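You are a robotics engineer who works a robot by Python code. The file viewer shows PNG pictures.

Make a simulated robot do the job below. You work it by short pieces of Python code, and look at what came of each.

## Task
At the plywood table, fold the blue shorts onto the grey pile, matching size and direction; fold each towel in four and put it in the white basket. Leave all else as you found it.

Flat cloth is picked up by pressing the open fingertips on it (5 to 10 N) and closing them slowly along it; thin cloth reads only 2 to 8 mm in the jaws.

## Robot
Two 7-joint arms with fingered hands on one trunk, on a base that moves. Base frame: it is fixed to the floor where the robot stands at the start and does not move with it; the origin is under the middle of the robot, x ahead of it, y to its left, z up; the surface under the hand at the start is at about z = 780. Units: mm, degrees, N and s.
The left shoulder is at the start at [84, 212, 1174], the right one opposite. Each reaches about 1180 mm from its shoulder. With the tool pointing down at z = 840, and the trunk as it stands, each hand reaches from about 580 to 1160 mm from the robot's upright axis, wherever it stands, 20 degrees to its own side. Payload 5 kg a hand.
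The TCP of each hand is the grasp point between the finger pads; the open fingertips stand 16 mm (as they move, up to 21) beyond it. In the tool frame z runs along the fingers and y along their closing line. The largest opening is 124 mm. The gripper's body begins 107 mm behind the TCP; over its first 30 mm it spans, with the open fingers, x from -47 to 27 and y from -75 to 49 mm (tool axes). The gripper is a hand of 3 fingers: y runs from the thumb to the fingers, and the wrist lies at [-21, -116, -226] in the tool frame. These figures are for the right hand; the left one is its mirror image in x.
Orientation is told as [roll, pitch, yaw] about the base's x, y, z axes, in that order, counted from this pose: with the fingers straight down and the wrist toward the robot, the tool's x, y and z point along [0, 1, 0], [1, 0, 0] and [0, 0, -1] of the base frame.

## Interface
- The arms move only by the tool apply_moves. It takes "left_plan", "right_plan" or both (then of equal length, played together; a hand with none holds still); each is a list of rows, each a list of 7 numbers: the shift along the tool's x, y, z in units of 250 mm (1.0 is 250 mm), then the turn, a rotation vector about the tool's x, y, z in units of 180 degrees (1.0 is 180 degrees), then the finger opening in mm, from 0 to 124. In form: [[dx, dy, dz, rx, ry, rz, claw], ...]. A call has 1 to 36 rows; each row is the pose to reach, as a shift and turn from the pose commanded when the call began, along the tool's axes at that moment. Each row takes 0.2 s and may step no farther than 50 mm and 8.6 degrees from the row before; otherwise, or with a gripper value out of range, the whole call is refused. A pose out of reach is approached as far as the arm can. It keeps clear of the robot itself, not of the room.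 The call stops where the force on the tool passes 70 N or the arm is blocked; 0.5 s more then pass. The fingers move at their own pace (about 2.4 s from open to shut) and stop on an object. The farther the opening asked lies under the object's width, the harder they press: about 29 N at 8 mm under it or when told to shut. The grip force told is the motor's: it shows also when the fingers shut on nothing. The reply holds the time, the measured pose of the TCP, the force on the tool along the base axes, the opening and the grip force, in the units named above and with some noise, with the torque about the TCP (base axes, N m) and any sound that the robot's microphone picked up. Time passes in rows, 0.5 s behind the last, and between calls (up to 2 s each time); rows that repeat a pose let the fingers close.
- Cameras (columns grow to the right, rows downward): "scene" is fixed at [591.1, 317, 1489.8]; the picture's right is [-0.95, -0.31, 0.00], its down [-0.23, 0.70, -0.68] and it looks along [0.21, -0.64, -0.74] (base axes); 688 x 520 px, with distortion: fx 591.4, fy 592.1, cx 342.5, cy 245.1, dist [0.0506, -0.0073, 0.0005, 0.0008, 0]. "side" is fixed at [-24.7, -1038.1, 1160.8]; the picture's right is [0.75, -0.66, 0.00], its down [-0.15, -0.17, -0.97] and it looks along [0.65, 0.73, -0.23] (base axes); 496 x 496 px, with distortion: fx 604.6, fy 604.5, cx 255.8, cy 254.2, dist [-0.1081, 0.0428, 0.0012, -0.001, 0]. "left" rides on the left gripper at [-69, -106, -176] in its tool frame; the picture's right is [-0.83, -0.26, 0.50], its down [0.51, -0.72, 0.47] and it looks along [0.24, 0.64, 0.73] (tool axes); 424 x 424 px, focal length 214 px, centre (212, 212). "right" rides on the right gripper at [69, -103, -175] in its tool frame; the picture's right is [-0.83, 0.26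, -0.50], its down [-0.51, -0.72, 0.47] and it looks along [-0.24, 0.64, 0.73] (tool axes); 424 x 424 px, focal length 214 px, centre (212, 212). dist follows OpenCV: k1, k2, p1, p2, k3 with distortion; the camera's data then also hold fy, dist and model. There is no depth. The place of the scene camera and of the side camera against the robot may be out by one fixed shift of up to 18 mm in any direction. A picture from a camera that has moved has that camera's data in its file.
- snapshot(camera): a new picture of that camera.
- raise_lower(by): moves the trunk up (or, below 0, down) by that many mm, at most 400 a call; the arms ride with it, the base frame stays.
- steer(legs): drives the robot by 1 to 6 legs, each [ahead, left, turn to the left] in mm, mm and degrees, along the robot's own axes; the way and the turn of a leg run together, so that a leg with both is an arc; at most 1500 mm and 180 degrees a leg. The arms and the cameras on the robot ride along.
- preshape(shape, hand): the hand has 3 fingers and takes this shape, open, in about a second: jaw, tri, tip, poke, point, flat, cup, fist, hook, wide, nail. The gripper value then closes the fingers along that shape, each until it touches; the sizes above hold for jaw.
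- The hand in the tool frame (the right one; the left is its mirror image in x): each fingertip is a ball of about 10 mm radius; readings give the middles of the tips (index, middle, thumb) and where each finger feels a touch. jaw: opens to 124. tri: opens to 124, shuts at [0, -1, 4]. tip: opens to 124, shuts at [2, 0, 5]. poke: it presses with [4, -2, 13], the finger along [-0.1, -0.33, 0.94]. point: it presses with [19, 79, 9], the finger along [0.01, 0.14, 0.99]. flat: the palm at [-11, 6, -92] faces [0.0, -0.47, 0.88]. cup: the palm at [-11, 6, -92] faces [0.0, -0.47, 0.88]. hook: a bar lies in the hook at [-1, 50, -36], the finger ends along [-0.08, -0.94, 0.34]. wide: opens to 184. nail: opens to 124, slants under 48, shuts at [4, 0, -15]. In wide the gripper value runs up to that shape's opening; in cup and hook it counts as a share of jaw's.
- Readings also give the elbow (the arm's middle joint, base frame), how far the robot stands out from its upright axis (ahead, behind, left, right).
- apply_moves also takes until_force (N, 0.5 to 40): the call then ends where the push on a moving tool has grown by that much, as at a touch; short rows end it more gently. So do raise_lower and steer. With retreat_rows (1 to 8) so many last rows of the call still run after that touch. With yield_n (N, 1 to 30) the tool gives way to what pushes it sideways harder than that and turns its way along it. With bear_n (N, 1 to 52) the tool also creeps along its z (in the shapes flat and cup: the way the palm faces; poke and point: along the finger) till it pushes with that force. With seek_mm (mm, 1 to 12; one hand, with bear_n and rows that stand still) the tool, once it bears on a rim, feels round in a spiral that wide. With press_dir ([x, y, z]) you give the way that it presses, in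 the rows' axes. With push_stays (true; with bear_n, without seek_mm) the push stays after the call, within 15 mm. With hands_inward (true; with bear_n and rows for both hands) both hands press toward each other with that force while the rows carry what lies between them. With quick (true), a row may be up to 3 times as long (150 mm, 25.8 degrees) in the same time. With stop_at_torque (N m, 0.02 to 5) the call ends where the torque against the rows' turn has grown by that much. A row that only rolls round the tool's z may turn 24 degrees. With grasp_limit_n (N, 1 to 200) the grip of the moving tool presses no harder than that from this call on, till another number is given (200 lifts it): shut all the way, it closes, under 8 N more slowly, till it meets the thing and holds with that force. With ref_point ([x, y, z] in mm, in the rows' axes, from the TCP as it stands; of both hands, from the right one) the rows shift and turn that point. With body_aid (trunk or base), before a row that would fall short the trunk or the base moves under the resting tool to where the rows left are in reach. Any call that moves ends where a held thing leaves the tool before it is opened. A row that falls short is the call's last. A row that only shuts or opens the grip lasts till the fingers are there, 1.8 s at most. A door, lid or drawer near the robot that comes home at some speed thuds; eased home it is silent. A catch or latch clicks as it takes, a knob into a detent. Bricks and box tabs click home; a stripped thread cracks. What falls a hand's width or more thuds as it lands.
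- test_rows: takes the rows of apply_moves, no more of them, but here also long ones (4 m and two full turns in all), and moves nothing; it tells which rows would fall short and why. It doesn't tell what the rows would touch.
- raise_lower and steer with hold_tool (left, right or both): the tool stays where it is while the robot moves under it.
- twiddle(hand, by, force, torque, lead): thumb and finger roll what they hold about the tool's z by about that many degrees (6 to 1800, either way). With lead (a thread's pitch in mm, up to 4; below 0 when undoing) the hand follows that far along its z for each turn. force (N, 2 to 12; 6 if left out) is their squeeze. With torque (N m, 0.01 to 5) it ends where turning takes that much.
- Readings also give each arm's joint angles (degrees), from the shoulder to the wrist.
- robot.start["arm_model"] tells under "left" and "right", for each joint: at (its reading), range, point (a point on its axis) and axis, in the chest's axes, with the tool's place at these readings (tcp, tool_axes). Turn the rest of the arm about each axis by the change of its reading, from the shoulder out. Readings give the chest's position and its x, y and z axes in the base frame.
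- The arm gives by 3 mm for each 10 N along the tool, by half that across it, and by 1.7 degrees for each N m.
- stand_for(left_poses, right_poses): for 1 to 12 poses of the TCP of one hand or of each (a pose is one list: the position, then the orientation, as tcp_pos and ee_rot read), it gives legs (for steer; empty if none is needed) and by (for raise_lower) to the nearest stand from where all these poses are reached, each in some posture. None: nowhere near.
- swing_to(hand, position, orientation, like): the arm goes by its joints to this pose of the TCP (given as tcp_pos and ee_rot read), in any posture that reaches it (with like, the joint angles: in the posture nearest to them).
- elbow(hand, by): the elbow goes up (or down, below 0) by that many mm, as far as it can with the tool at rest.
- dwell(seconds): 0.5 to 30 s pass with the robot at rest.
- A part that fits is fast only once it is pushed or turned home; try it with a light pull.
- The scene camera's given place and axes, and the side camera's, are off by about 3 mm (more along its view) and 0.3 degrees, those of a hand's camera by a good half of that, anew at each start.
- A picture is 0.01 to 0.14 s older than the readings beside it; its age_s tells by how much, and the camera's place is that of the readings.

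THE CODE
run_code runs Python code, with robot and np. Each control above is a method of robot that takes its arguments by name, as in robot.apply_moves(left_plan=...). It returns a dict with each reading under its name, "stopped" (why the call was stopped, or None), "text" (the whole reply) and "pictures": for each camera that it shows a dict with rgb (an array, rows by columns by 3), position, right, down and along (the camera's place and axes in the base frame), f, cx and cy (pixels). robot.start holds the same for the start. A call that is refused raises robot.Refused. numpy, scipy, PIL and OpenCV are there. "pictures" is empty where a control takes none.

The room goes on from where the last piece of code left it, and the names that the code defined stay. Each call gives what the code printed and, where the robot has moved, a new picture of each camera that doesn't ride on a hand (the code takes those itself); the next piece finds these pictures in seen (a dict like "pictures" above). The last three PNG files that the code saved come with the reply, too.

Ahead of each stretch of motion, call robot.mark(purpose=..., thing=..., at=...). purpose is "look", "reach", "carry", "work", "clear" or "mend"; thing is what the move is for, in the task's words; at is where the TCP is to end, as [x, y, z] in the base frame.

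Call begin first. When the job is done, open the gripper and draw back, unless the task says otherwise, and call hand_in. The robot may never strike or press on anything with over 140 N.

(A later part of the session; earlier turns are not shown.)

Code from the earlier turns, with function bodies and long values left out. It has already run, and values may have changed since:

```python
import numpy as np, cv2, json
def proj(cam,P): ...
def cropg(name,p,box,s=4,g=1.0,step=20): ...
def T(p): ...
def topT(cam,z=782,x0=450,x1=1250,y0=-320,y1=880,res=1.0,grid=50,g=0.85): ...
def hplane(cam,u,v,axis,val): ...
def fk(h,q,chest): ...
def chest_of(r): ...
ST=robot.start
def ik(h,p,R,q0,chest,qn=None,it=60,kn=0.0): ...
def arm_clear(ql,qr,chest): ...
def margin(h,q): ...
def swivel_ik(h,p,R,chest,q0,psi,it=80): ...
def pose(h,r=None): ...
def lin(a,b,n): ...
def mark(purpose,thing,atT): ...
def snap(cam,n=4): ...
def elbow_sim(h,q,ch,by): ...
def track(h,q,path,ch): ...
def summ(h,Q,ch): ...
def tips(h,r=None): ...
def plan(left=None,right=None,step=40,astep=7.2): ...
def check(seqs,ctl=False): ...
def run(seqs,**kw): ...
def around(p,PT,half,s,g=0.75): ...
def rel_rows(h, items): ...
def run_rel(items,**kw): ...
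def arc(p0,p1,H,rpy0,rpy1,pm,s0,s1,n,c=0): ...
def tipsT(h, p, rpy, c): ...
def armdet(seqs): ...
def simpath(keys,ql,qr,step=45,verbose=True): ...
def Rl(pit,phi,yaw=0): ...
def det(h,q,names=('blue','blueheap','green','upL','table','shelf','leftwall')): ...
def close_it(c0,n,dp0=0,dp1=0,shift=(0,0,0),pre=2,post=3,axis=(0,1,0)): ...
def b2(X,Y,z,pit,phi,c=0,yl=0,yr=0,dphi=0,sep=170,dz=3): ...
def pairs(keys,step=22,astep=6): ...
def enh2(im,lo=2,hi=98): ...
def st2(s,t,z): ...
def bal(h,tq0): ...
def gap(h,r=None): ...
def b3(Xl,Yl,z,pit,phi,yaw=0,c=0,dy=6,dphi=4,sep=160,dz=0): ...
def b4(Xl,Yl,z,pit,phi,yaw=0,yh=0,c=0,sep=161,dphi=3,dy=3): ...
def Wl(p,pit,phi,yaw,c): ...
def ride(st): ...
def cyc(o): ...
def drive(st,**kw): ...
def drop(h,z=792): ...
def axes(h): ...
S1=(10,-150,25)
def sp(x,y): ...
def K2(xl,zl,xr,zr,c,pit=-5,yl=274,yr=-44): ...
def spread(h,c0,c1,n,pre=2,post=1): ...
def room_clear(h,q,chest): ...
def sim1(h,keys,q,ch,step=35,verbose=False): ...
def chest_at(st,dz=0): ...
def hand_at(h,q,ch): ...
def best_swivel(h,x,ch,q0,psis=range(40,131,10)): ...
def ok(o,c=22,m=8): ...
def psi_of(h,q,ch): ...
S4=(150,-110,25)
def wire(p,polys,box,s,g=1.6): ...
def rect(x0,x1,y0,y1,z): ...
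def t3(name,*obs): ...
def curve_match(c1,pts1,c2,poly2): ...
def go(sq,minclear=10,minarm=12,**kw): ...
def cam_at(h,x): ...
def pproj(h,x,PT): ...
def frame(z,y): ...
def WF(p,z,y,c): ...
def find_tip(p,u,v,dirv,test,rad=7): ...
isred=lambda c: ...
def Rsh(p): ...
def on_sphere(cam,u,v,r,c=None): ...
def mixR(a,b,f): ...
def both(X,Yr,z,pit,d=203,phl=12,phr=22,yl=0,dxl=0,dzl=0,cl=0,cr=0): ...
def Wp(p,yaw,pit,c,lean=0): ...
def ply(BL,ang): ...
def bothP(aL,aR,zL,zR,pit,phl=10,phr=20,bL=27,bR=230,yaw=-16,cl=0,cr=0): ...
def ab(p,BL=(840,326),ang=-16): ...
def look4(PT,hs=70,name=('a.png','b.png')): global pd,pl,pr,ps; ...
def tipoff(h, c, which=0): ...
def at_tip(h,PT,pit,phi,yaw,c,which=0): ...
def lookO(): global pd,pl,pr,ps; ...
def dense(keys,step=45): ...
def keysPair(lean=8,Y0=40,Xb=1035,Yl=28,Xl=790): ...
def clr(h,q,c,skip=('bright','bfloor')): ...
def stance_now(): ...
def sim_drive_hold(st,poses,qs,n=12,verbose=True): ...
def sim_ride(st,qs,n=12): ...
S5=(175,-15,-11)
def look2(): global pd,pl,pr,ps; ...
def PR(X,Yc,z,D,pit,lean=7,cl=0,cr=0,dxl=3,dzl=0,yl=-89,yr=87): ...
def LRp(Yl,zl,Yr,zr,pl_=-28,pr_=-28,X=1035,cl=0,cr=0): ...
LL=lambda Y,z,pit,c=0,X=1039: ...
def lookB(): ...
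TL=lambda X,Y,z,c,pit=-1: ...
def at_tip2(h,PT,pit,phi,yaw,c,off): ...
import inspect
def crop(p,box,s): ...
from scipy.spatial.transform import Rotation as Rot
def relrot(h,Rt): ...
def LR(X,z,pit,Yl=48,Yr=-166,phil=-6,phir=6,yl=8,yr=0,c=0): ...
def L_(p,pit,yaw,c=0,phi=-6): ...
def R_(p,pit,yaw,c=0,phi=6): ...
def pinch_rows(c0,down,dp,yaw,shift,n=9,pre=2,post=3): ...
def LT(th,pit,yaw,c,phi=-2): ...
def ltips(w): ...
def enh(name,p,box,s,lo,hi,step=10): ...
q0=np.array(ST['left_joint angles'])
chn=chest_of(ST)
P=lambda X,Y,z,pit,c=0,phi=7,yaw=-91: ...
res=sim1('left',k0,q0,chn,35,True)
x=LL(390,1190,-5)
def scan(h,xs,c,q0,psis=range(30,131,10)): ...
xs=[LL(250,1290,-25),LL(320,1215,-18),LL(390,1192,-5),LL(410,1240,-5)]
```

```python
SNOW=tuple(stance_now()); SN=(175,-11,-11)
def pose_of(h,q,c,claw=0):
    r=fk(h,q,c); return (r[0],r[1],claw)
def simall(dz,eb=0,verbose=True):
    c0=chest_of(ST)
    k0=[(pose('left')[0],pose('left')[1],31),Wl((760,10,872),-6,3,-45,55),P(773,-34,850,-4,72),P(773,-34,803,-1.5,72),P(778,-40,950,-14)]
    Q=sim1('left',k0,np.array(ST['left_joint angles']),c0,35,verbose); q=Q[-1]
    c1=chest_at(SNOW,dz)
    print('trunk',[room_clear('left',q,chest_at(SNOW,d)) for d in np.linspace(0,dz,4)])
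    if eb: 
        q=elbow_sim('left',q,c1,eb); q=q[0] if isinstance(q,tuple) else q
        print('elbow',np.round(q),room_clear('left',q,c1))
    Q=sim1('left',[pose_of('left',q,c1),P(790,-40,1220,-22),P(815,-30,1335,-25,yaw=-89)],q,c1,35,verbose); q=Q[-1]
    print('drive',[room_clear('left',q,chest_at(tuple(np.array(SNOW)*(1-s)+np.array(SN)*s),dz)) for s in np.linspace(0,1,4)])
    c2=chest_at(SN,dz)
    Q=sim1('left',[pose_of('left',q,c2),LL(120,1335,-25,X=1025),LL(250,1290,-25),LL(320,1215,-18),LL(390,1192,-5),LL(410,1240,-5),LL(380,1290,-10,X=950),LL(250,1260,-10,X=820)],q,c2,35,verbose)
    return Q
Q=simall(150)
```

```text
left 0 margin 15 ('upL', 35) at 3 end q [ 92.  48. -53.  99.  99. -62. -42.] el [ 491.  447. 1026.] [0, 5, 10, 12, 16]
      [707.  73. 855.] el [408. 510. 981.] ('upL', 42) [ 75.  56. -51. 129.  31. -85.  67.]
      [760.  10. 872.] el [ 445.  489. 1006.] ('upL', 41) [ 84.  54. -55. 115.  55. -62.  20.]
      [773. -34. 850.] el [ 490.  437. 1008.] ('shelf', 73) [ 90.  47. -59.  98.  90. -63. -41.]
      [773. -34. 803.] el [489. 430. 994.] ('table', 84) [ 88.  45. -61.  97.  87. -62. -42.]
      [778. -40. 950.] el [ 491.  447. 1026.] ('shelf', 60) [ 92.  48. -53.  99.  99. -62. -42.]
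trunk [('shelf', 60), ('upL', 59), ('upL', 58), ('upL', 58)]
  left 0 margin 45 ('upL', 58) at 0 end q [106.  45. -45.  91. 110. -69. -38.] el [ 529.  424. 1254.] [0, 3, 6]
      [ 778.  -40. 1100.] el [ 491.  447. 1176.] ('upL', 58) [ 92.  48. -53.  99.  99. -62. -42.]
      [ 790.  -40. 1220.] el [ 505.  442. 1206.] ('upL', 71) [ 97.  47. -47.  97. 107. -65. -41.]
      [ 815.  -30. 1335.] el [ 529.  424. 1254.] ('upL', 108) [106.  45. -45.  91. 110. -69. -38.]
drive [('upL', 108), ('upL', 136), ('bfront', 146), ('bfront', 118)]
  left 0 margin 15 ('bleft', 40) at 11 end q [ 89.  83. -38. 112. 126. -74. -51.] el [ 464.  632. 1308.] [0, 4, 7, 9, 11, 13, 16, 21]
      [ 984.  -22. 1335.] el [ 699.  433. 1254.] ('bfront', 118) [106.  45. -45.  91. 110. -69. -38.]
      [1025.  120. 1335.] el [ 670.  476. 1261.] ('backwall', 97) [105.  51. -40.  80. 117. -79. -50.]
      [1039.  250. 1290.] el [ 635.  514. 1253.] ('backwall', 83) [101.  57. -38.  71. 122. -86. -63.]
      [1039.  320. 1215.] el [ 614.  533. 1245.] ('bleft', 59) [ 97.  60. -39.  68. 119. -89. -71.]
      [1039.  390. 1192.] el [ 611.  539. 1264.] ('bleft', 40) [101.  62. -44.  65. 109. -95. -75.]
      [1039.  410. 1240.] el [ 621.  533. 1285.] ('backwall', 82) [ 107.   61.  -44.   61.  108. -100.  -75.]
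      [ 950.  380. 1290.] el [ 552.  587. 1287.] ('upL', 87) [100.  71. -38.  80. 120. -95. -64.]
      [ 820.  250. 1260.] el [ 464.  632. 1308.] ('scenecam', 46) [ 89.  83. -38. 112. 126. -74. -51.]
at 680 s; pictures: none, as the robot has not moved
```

```python
Q=simall(0)
print('----'); Q=simall(0,eb=80)
```

```text
left 0 margin 15 ('upL', 35) at 3 end q [ 92.  48. -53.  99.  99. -62. -42.] el [ 491.  447. 1026.] [0, 5, 10, 12, 16]
      [707.  73. 855.] el [408. 510. 981.] ('upL', 42) [ 75.  56. -51. 129.  31. -85.  67.]
      [760.  10. 872.] el [ 445.  489. 1006.] ('upL', 41) [ 84.  54. -55. 115.  55. -62.  20.]
      [773. -34. 850.] el [ 490.  437. 1008.] ('shelf', 73) [ 90.  47. -59.  98.  90. -63. -41.]
      [773. -34. 803.] el [489. 430. 994.] ('table', 84) [ 88.  45. -61.  97.  87. -62. -42.]
      [778. -40. 950.] el [ 491.  447. 1026.] ('shelf', 60) [ 92.  48. -53.  99.  99. -62. -42.]
trunk [('shelf', 60), ('shelf', 60), ('shelf', 60), ('shelf', 60)]
  left 0 margin 36 ('shelf', 60) at 0 end q [120.  40. -44.  81. 111. -79. -33.] el [ 558.  382. 1190.] [0, 7, 10]
      [778. -40. 950.] el [ 491.  447. 1026.] ('shelf', 60) [ 92.  48. -53.  99.  99. -62. -42.]
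      [ 790.  -40. 1220.] el [ 539.  414. 1129.] ('upL', 105) [110.  44. -45.  91. 110. -74. -34.]
      [ 815.  -30. 1335.] el [ 558.  382. 1190.] ('upL', 133) [120.  40. -44.  81. 111. -79. -33.]
drive [('upL', 133), ('bfront', 150), ('bfront', 115), ('bfront', 76)]
  left 0 margin 4 ('upL', 37) at 21 end q [109.  73. -37. 103. 125. -91. -38.] el [ 540.  596. 1170.] [0, 4, 7, 9, 11, 13, 16, 21]
      [ 984.  -22. 1335.] el [ 728.  391. 1190.] ('bfront', 76) [120.  40. -44.  81. 111. -79. -33.]
      [1025.  120. 1335.] el [ 705.  433. 1196.] ('bfront', 77) [120.  45. -41.  69. 116. -88. -44.]
      [1039.  250. 1290.] el [ 675.  477. 1181.] ('bfront', 62) [117.  51. -39.  62. 118. -96. -55.]
      [1039.  320. 1215.] el [ 652.  504. 1163.] ('bfront', 43) [114.  56. -41.  61. 116. -99. -63.]
      [1039.  390. 1192.] el [ 648.  509. 1184.] ('bleft', 40) [ 118.   57.  -46.   57.  106. -106.  -70.]
      [1039.  410. 1240.] el [ 660.  493. 1218.] ('backwall', 82) [ 125.   54.  -47.   50.  104. -111.  -72.]
      [ 950.  380. 1290.] el [ 611.  544. 1197.] ('upL', 98) [ 120.   62.  -40.   69.  115. -109.  -56.]
      [ 820.  250. 1260.] el [ 540.  596. 1170.] ('upL', 37) [109.  73. -37. 103. 125. -91. -38.]
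----
  left 0 margin 15 ('upL', 35) at 3 end q [ 92.  48. -53.  99.  99. -62. -42.] el [ 491.  447. 1026.] [0, 5, 10, 12, 16]
      [707.  73. 855.] el [408. 510. 981.] ('upL', 42) [ 75.  56. -51. 129.  31. -85.  67.]
      [760.  10. 872.] el [ 445.  489. 1006.] ('upL', 41) [ 84.  54. -55. 115.  55. -62.  20.]
      [773. -34. 850.] el [ 490.  437. 1008.] ('shelf', 73) [ 90.  47. -59.  98.  90. -63. -41.]
      [773. -34. 803.] el [489. 430. 994.] ('table', 84) [ 88.  45. -61.  97.  87. -62. -42.]
      [778. -40. 950.] el [ 491.  447. 1026.] ('shelf', 60) [ 92.  48. -53.  99.  99. -62. -42.]
trunk [('shelf', 60), ('shelf', 60), ('shelf', 60), ('shelf', 60)]
elbow [107.  53. -75.  99. 111. -51. -46.] ('upL', 45)
  left 0 margin 40 ('upL', 45) at 0 end q [130.  45. -63.  81. 124. -69. -38.] el [ 532.  420. 1247.] [0, 7, 10]
      [778. -40. 950.] el [ 497.  471. 1107.] ('upL', 45) [107.  53. -75.  99. 111. -51. -46.]
      [ 790.  -40. 1220.] el [ 518.  450. 1198.] ('upL', 70) [123.  50. -66.  91. 122. -63. -39.]
      [ 815.  -30. 1335.] el [ 532.  420. 1247.] ('upL', 103) [130.  45. -63.  81. 124. -69. -38.]
drive [('upL', 103), ('upL', 125), ('bfront', 143), ('bfront', 113)]
  left 0 margin 9 ('upL', 16) at 21 end q [128.  77. -61. 103. 130. -85. -42.] el [ 513.  610. 1209.] [0, 4, 7, 9, 11, 13, 16, 21]
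      [ 984.  -22. 1335.] el [ 701.  429. 1247.] ('bfront', 113) [130.  45. -63.  81. 124. -69. -38.]
      [1025.  120. 1335.] el [ 679.  464. 1241.] ('backwall', 97) [130.  50. -61.  69. 128. -81. -49.]
      [1039.  250. 1290.] el [ 651.  502. 1221.] ('backwall', 83) [127.  56. -60.  62. 131. -89. -60.]
      [1039.  320. 1215.] el [ 630.  526. 1204.] ('bleft', 59) [124.  60. -62.  61. 128. -93. -67.]
      [1039.  390. 1192.] el [ 629.  525. 1220.] ('bleft', 40) [ 128.   60.  -66.   57.  117. -100.  -72.]
      [1039.  410. 1240.] el [ 641.  509. 1248.] ('backwall', 82) [ 133.   57.  -66.   50.  115. -106.  -74.]
      [ 950.  380. 1290.] el [ 583.  563. 1233.] ('upL', 76) [ 132.   67.  -62.   69.  124. -102.  -60.]
      [ 820.  250. 1260.] el [ 513.  610. 1209.] ('upL', 16) [128.  77. -61. 103. 130. -85. -42.]
at 680 s; pictures: none, as the robot has not moved
```

```python
ch=chest_of(ST)
Rpark=R_((690,-270,930),-15,0,38)
keys=[(Wl((760,10,872),-6,3,-45,55),R_((730,-235,910),-12,-2,38)),(P(773,-34,850,-4,72),Rpark),(P(773,-34,822,-1.5,72),Rpark)]
sq=pairs(keys,step=35,astep=7.5)
check(sq)
QL,_=track('left',np.array(ST['left_joint angles']),sq['left'],ch); QR,_=track('right',np.array(ST['right_joint angles']),sq['right'],ch)
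print([room_clear('right',QR[-1],chest_at(tuple(np.array(SNOW)*(1-s)+np.array(SN)*s))) for s in np.linspace(0,1,4)])
print(ltips(P(773,-34,803,-1.5,72)))
```

```text
left 14 err 0 margin 17 ('upL', 35) at 2 end q [ 89.  46. -60.  97.  87. -63. -41.] el [491. 430. 999.]
right 14 err 0 margin 18 ('shelf', 149) at 0 end q [ 80.  49. -49. 126.  35. -73.  54.] el [ 243. -630.  973.]
arms 99
[('shelf', 198), ('shelf', 148), ('shelf', 104), ('shelf', 72)]
[array([764., -80., 799.]), array([789., -80., 802.]), array([774.,  12., 799.])]
at 680 s; pictures: none, as the robot has not moved
```

```python
mark('reach','beige towel, middle of the half-folded strip',(773,-34,805))
go(sq)
print([T(t).round() for t in tips('left')])
pl=snap('left',4); ps=snap('scene',4); pd=snap('side',4)
a=topT(pl,791,660,900,-240,140,1/2.6,20); a.save('d.png')
cropg('c.png',pd,(260,290,420,430),6,0.8,20)
```

```text
left 14 err 0 margin 17 ('upL', 35) at 2 end q [ 89.  46. -60.  97.  87. -63. -41.] el [491. 430. 999.]
right 14 err 0 margin 18 ('shelf', 149) at 0 end q [ 80.  49. -49. 126.  35. -73.  54.] el [ 243. -630.  973.]
arms 99
t 683.3 stopped None base [-7.0, -20.5, -45.9] chest [38.8, -65.0, 1187.1]
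  left T [773.1 -34.4 822.2] rpy [  6.8  -1.8 -91.1] F [-1.1 -1.2  0.1] w 69.9 g 0.0 el [490. 428. 995.] q [ 88.  45. -59.  97.  87. -64. -42.] ('shelf', 81)
  right T [ 689.9 -269.9  929.8] rpy [  6.  -15.2  -0.3] F [-0.2 -0.1  0.5] w 37.4 g 0.0 el [ 243. -631.  975.] q [ 80.  49. -50. 126.  34. -73.  54.] ('shelf', 198)
  extra {"left joints allow a turn about the tool's z of": [150.0, -130.0], "right joints allow a turn about the tool's z of": [110.0, -230.0]}
[array([763., -79., 818.]), array([788., -80., 820.]), array([774.,  13., 818.])]
at 683 s; pictures: scene, side, d.png, c.png
```

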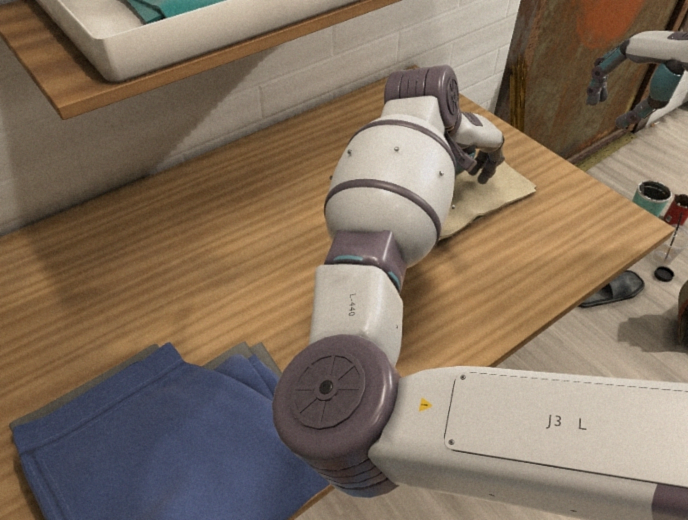

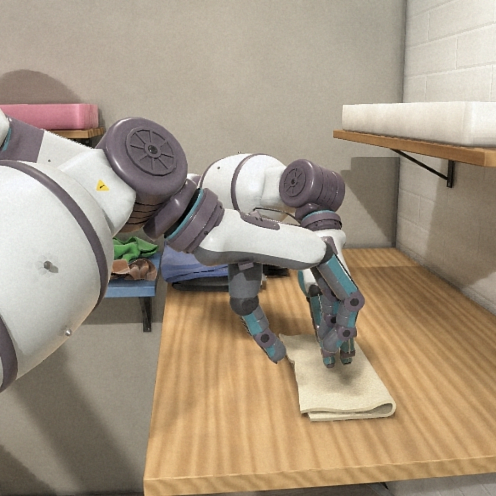

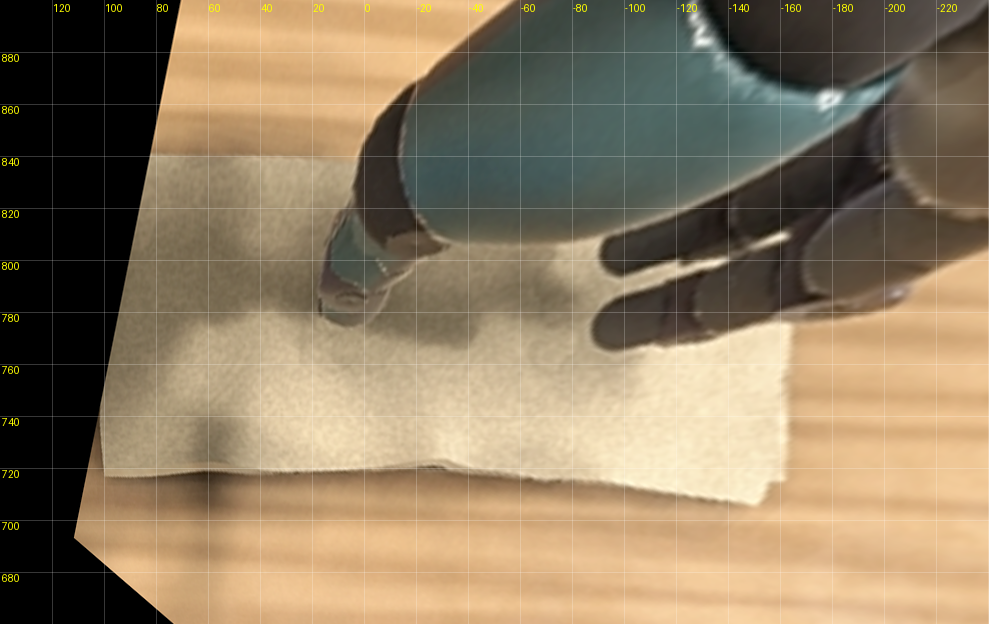

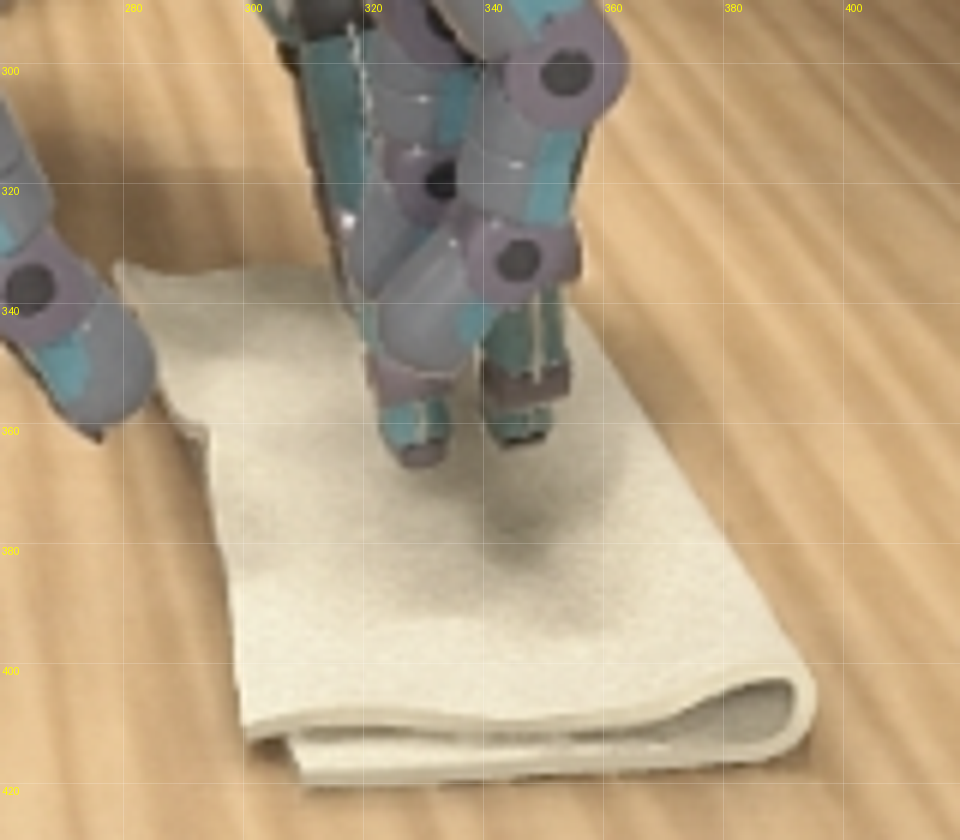

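```python
rows=[(np.array([1,2,-10.]),np.zeros(3),72),(np.array([2,3,-17.]),np.zeros(3),72),(np.array([2,3,-20.]),np.zeros(3),72)]
rows+=[rows[-1]]*3
for i in range(15): rows.append((np.array([2,3,-20.]),np.zeros(3),72*(1-(i+1)/15)))
rows+=[rows[-1]]*3
mark('work','beige towel, pinch the middle',(775,-31,800))
run_rel({'left':rows},bear_n=10)
print(gap('left'),[T(t).round() for t in tips('left')])
pl=snap('left',4); ps=snap('scene',4); pd=snap('side',4)
a=topT(pl,791,660,900,-240,140,1/2.6,20); a.save('d.png')
cropg('c.png',pd,(260,290,420,430),6,0.8,20)
crop(pl,(0,0,424,424),2).save('e.png')
```

```text
t 690.4 stopped None base [-7.0, -20.6, -45.9] chest [38.1, -64.6, 1187.3]
  left T [776.7 -33.1 796.8] rpy [  6.9  -2.1 -91.1] F [-1.9 -1.5 10.2] w 14.1 g 29.2 el [485. 425. 983.] q [ 86.  45. -59.  95.  87. -62. -44.] ('pile', 78)
  extra {'left_mean force': [-2.03, -0.39, 9.85], 'right_mean force': [-0.07, -0.43, 0.08], "left joints allow a turn about the tool's z of": [150.0, -130.0]}
   tq [ 7.3 -3.4  1. ] tips [[-7.8, 17.0, 4.5], [16.5, 15.2, 4.3], [-2.7, -10.1, 1.4]]
[27.1 25.3] [array([769., -50., 792.]), array([793., -49., 795.]), array([774., -23., 795.])]
at 691 s; pictures: scene, side, d.png, c.png, e.png
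```

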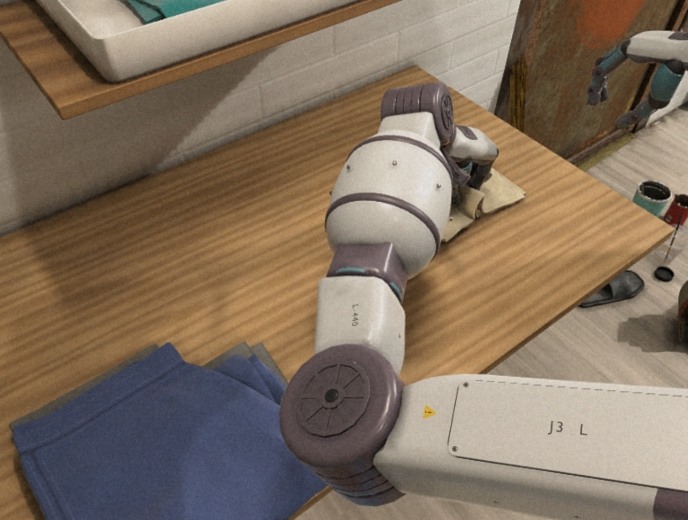

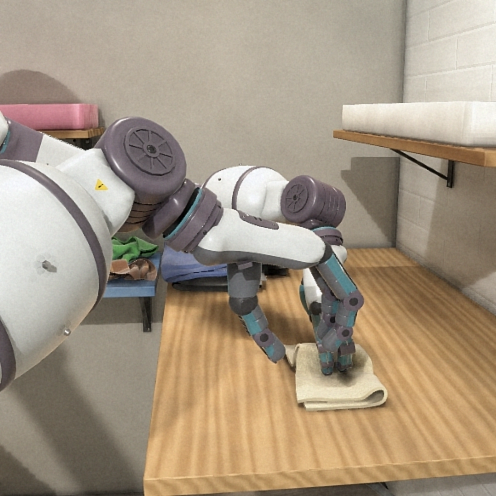

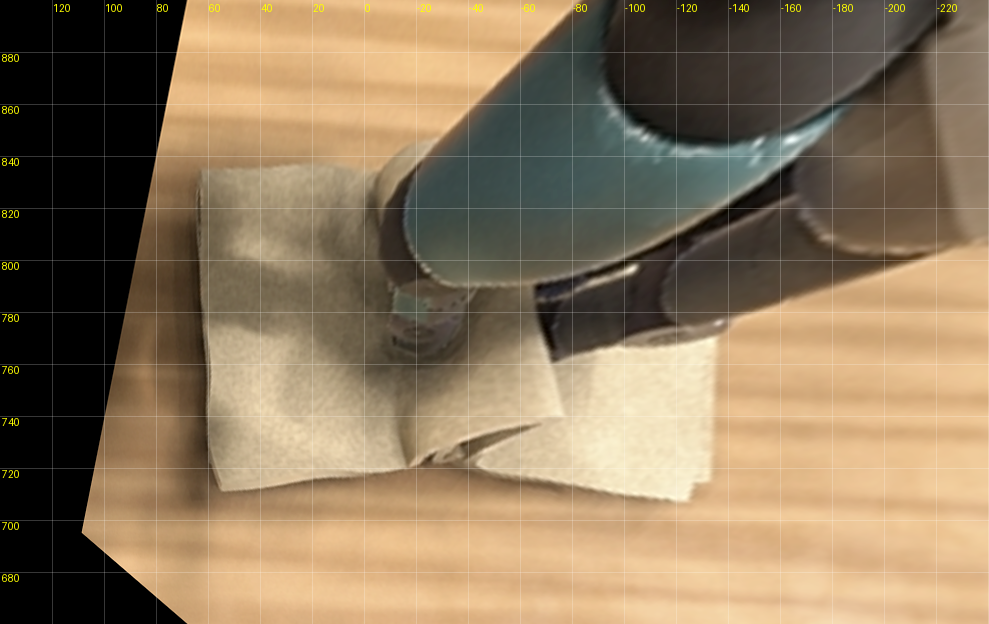

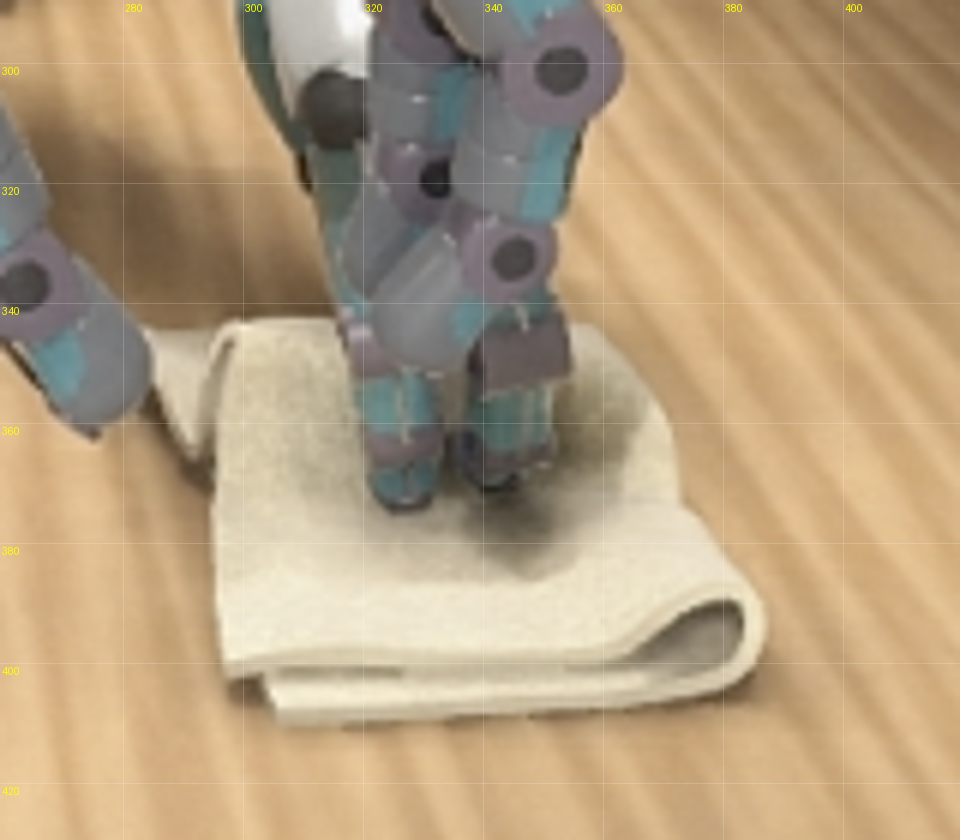

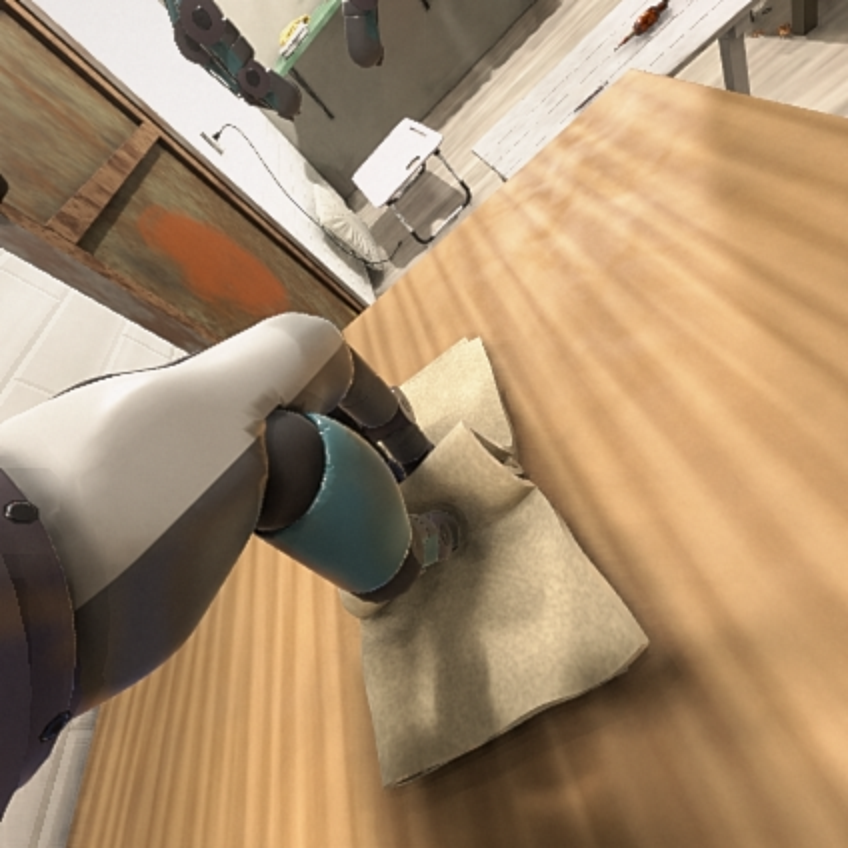

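```python
ch=chest_of(ST)
sq=plan(left=[P(777,-33,815,-2),P(777,-34,860,-5),P(779,-38,965,-14)],step=24,astep=6)
mark('carry','beige towel, to the white basket',(779,-38,965))
go(sq)
print(gap('left'))
pl=snap('left',3); ps=snap('scene',3); pd=snap('side',3)
cropg('c.png',pd,(260,230,420,400),5,0.8,20)
crop(pl,(0,0,424,424),2).save('e.png')
cropg('d.png',ps,(430,90,560,230),7,0.8,10)
```

```text
left 10 err 0 margin 45 ('shelf', 60) at 6 end q [ 91.  47. -50.  99.  99. -65. -42.] el [ 491.  442. 1024.]
arms 161
t 693.0 stopped None base [-7.0, -20.6, -45.9] chest [39.1, -65.7, 1186.2]
  left T [779.3 -37.6 959.6] rpy [  6.8 -13.8 -90.7] F [-1.  -1.  -0.5] w 11.8 g 29.3 el [ 491.  442. 1019.] q [ 91.  47. -50.  99.  98. -65. -42.] ('shelf', 60)
  extra {"left joints allow a turn about the tool's z of": [150.0, -190.0]}
[25.  22.1]
at 694 s; pictures: scene, side, c.png, e.png, d.png
```

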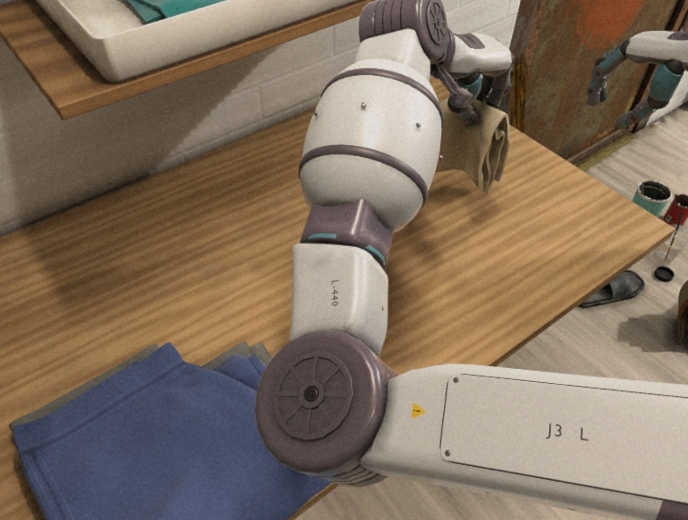

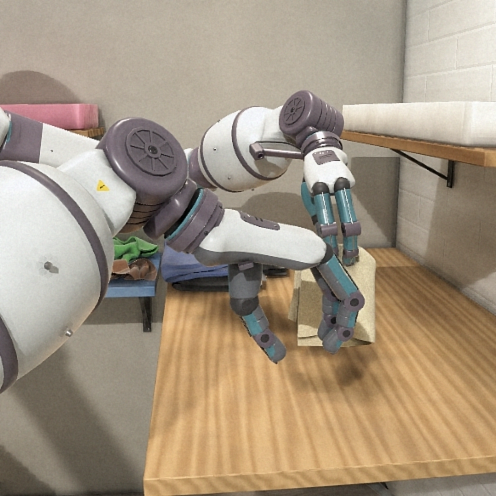

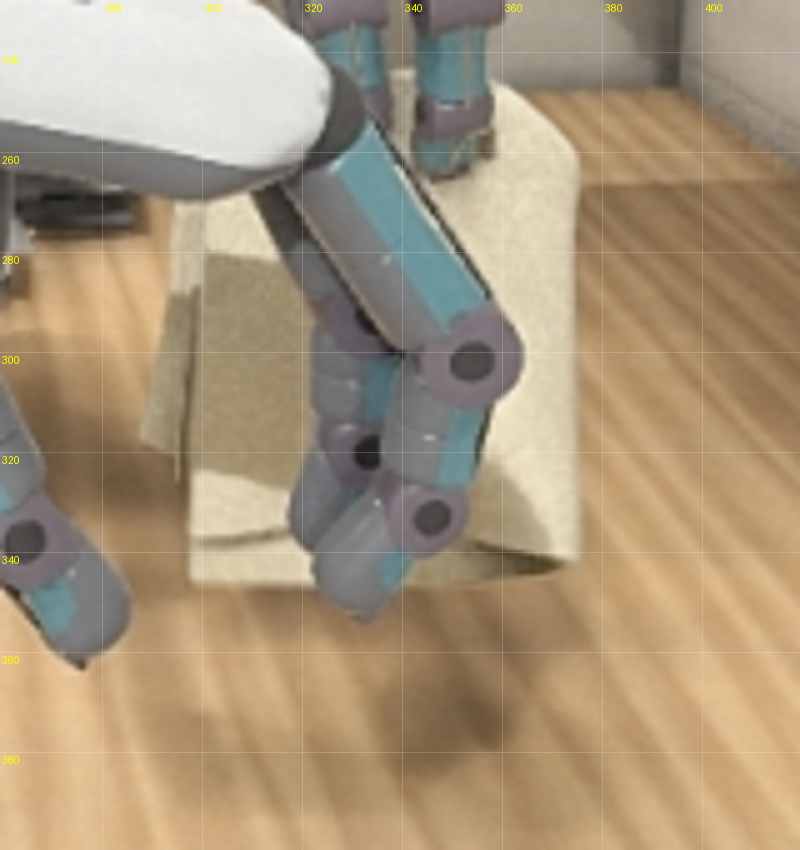

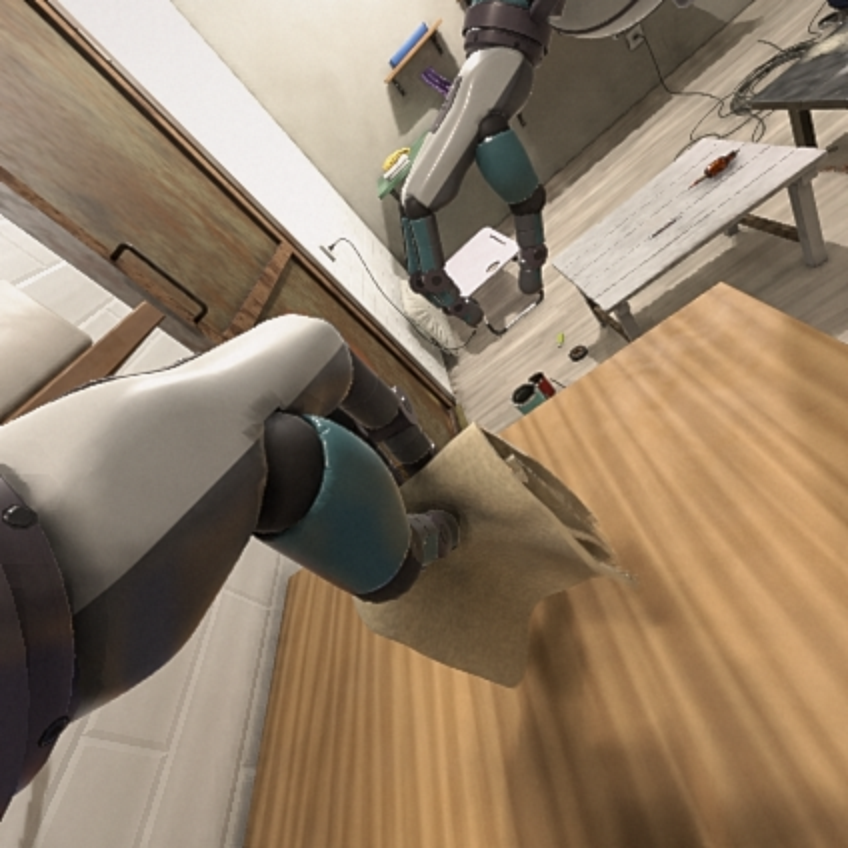

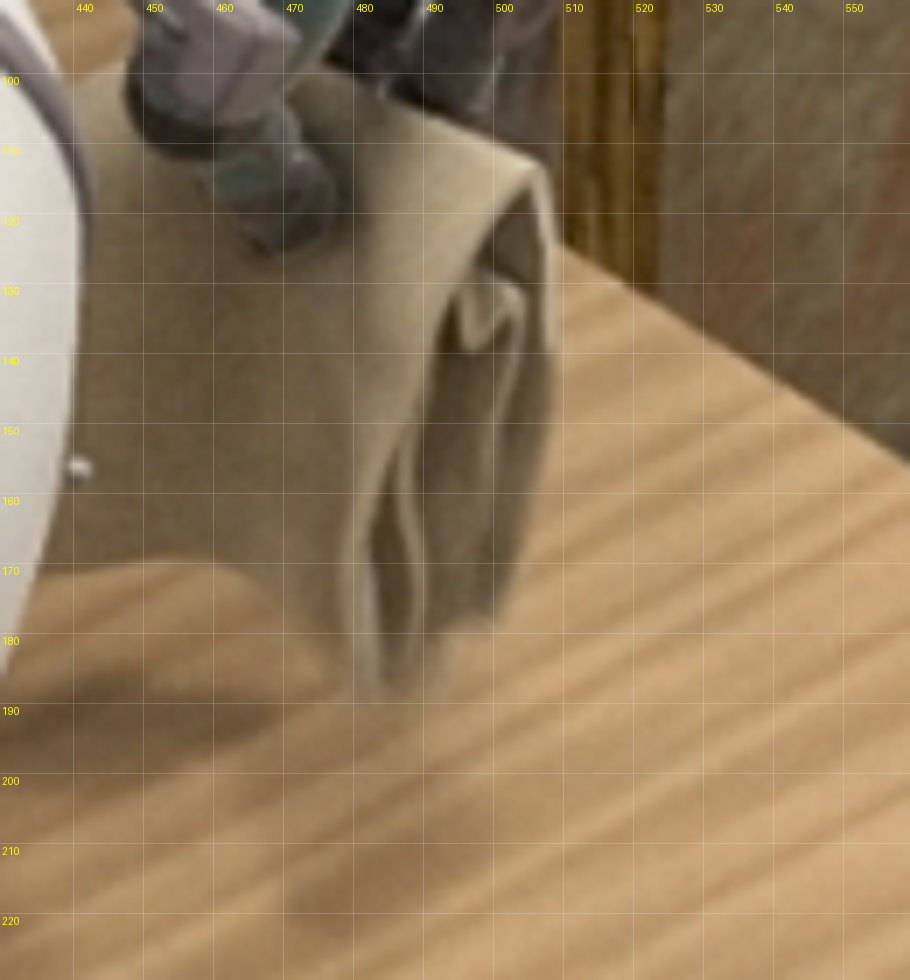

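```python
ch=chest_of(ST)
sq=plan(left=[P(786,-40,1120,-19),P(792,-40,1240,-22),P(815,-30,1345,-25,yaw=-89)],step=34,astep=6)
mark('carry','beige towel, to the white basket',(815,-30,1345))
go(sq)
print(gap('left'))
qs={h:np.array(ST[h+'_joint angles']) for h in ('left','right')}
r=sim_ride(SN,qs)
pl=snap('left',3); pd=snap('side',3)
crop(pl,(0,0,424,424),2).save('e.png')
```

```text
left 15 err 0 margin 34 ('shelf', 64) at 0 end q [120.  38. -42.  80. 109. -81. -32.] el [ 563.  372. 1190.]
arms 170
t 698.0 stopped None base [-7.0, -20.6, -45.9] chest [39.5, -65.6, 1185.3]
  left T [ 813.9  -31.6 1344.8] rpy [  7.2 -25.  -89. ] F [-0.5 -1.4 -0.6] w 7.4 g 28.8 el [ 563.  372. 1189.] q [120.  38. -42.  80. 109. -80. -32.] ('upL', 141)
  extra {"left joints allow a turn about the tool's z of": [70.0, -230.0]}
[24.2 19.8]
  ride {'left': ('bfront', 78, np.float64(1.0)), 'right': ('shelf', 72, np.float64(1.0))} [array([ 983.,  -23., 1344.]), array([ 859., -261.,  930.])]
at 698 s; pictures: scene, side, e.png
```

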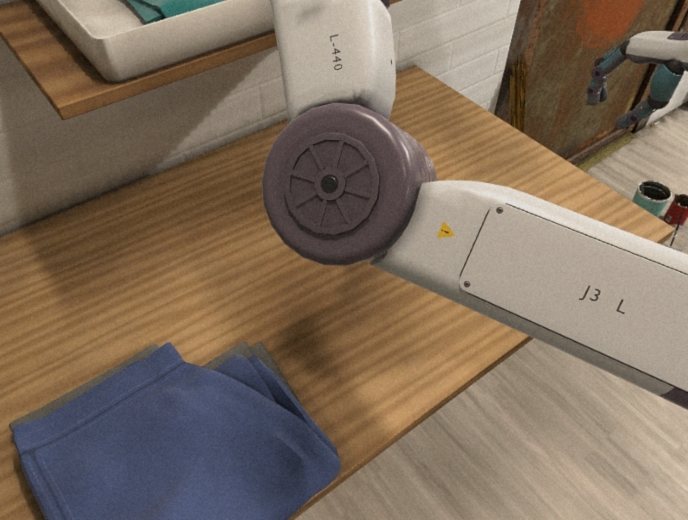

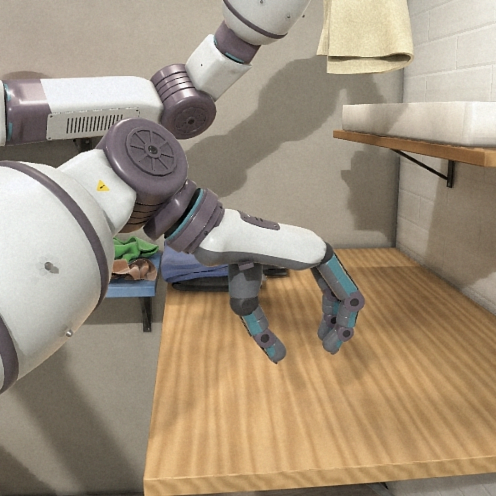

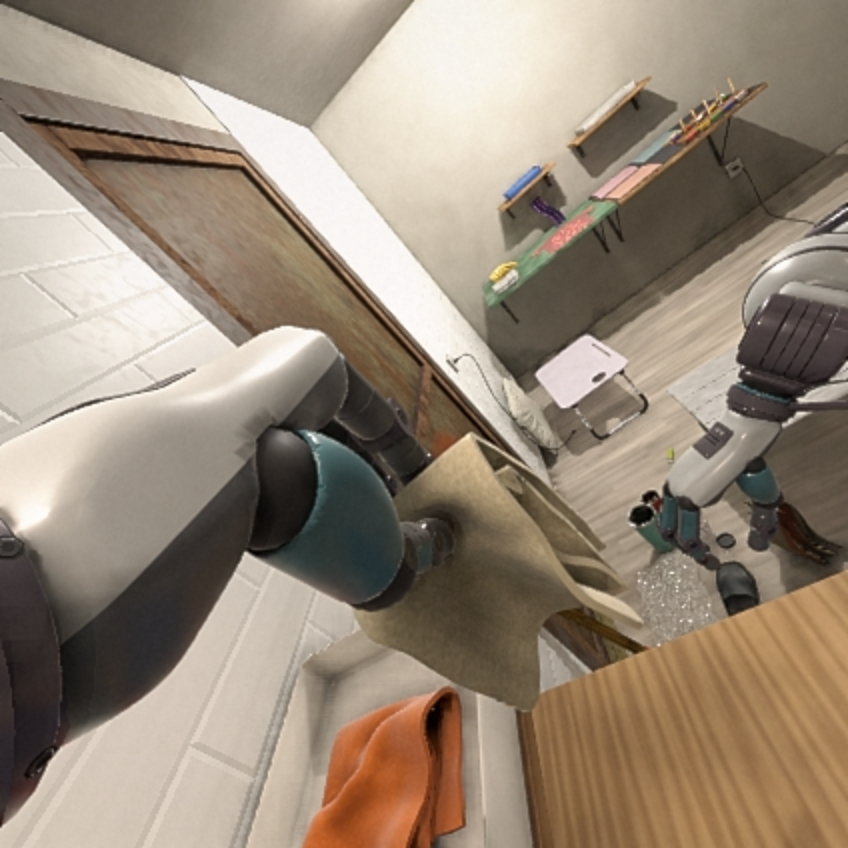

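```python
mark('carry','beige towel, to the white basket',(1037,250,1310))
drive(SN)
ch=chest_of(ST)
sq=plan(left=[LL(100,1342,-25,X=1022),LL(210,1328,-25,X=1037),LL(250,1305,-25,X=1037)],step=32,astep=6)
go(sq)
print(gap('left'))
pl=snap('left',2); pd=snap('side',2); ps=snap('scene',2)
crop(pl,(0,0,424,424),2).save('e.png')
cropg('c.png',pd,(340,0,496,170),5,1.0,20)
```

```text
t 700.3 stopped None base [139.2, -105.8, -46.3] chest [183.6, -154.7, 1185.7]
  left T [ 982.3  -23.6 1346.2] rpy [  7.3 -25.  -89.1] F [-0.6 -1.6 -0.2] w 7.4 g 28.6 el [ 733.  380. 1190.] q [120.  38. -42.  80. 109. -80. -32.] ('bfront', 79)
  right T [ 858.9 -261.3  930.3] rpy [  6.  -15.2  -0.4] F [-0.2 -0.6  0.1] w 37.4 g 0.1 el [ 413. -621.  974.] q [ 80.  49. -50. 126.  35. -73.  54.] ('shelf', 71)
stance T [174.7  -6.8   0. ] -11.299999999999997
left 12 err 0 margin 17 ('bfront', 69) at 11 end q [118.  50. -36.  61. 116. -98. -54.] el [ 682.  468. 1185.]
arms 409
t 703.2 stopped None base [139.3, -105.8, -46.3] chest [184.7, -154.9, 1184.4]
  left T [1038.7  250.3 1304.2] rpy [  7.2 -25.1 -89.1] F [-0.3 -1.  -1. ] w 7.4 g 29.2 el [ 684.  467. 1181.] q [118.  50. -35.  61. 116. -98. -54.] ('bfront', 66)
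  extra {"left joints allow a turn about the tool's z of": [30.0, -220.0]}
[24.2 19.8]
at 704 s; pictures: scene, side, e.png, c.png
```

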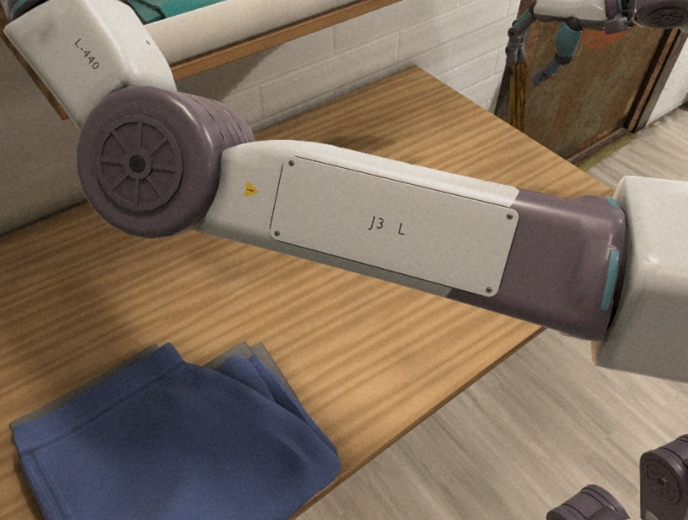

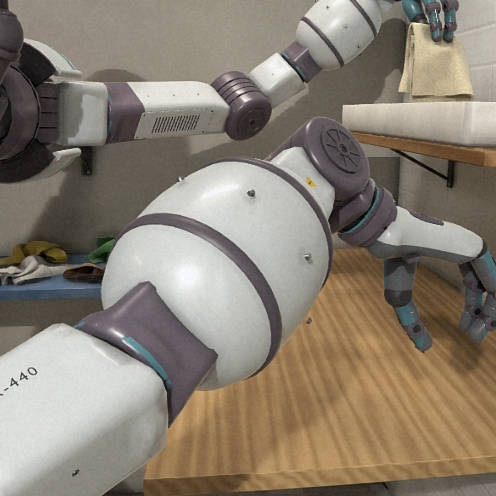

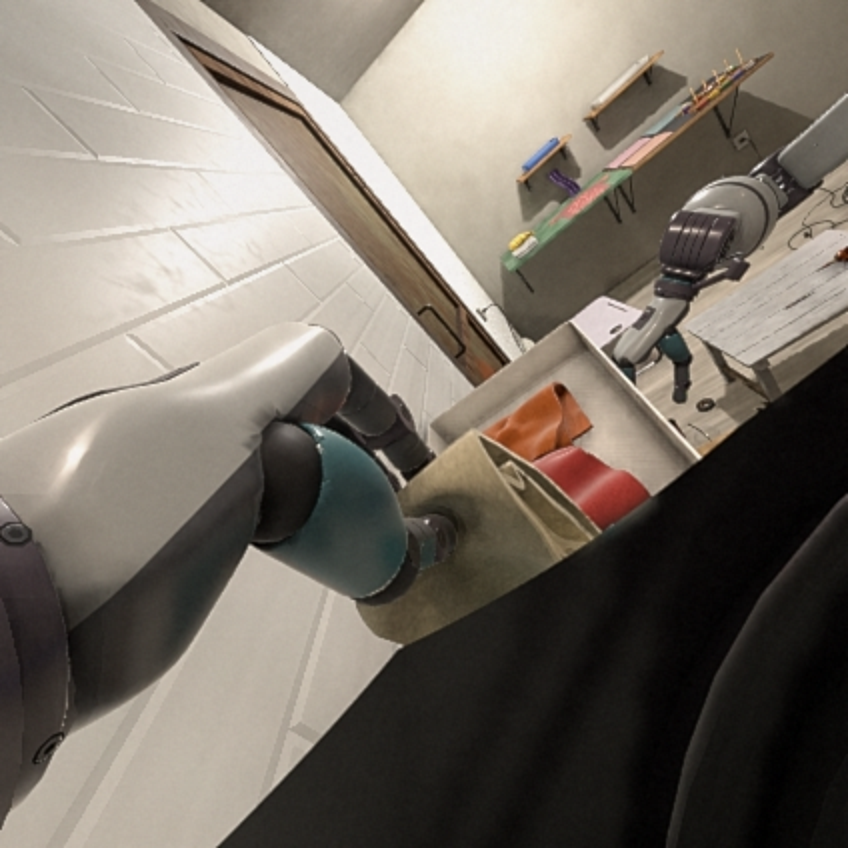

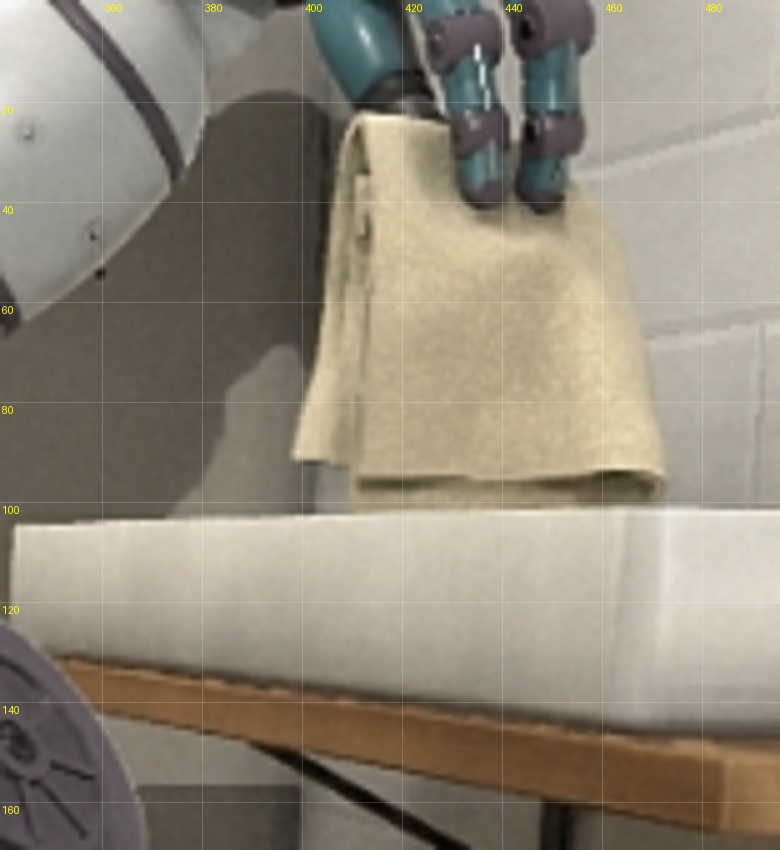

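```python
ch=chest_of(ST)
X=1037
kl=[LL(252,1280,-25,X=X),LL(262,1264,-25,X=X),LL(285,1248,-24,X=X),LL(315,1228,-21,X=X),LL(348,1208,-16,X=X),LL(378,1195,-10,X=X)]
kr=[LL(378,1195,-10,12,X=X),LL(378,1195,-9,24,X=X),LL(378,1196,-9,34,X=X),LL(381,1198,-9,40,X=X),LL(396,1206,-9,40,X=X),LL(412,1210,-9,40,X=X),LL(426,1214,-9,40,X=X),LL(430,1240,-12,40,X=X)]
sq=plan(left=kl,step=20,astep=6); check(sq)
check({'left':sq['left']+kr})
def rows_of(h,seq):
    p,R=pose(h); out=[]
    for x in seq:
        out.append(list(R.T@(x[0]-p)/250)+list(Rot.from_matrix(R.T@x[1]).as_rotvec()/np.pi)+[float(x[2])])
    return out
print(robot.test_rows(left_plan=rows_of('left',sq['left']+kr))['text'])
for u,v,y in [(398,91,262),(411,95,215),(472,95,215),(411,22,255)]: print(hplane(pd,u,v,1,y).round())
print([ (T(t).round(),np.round(proj(pd,t),1)) for t in tips('left')])
```

```text
left 12 err 0 margin 9 ('bfront', 38) at 4 end q [ 115.   56.  -40.   58.  108. -106.  -68.] el [ 651.  508. 1167.]
arms 465
left 20 err 0 margin 2 ('bfront', 38) at 4 end q [ 123.   54.  -40.   45.  105. -113.  -73.] el [ 660.  495. 1209.]
arms 465
every row is in reach
left fingertips at the last pose, as now bent (base frame): [[1080.0, -253.0, 1239.0], [1103.0, -263.0, 1241.0], [1098.0, -236.0, 1238.0]]
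[ 976.  262. 1211.]
[ 985.  215. 1203.]
[1105.  215. 1205.]
[ 994.  255. 1338.]
[(array([1032.,  232., 1306.]), array([434.2,  39. ])), (array([1057.,  238., 1306.]), array([445.7,  39.6])), (array([1037.,  256., 1300.]), array([431.6,  43.8]))]
at 706 s; pictures: scene, side
```

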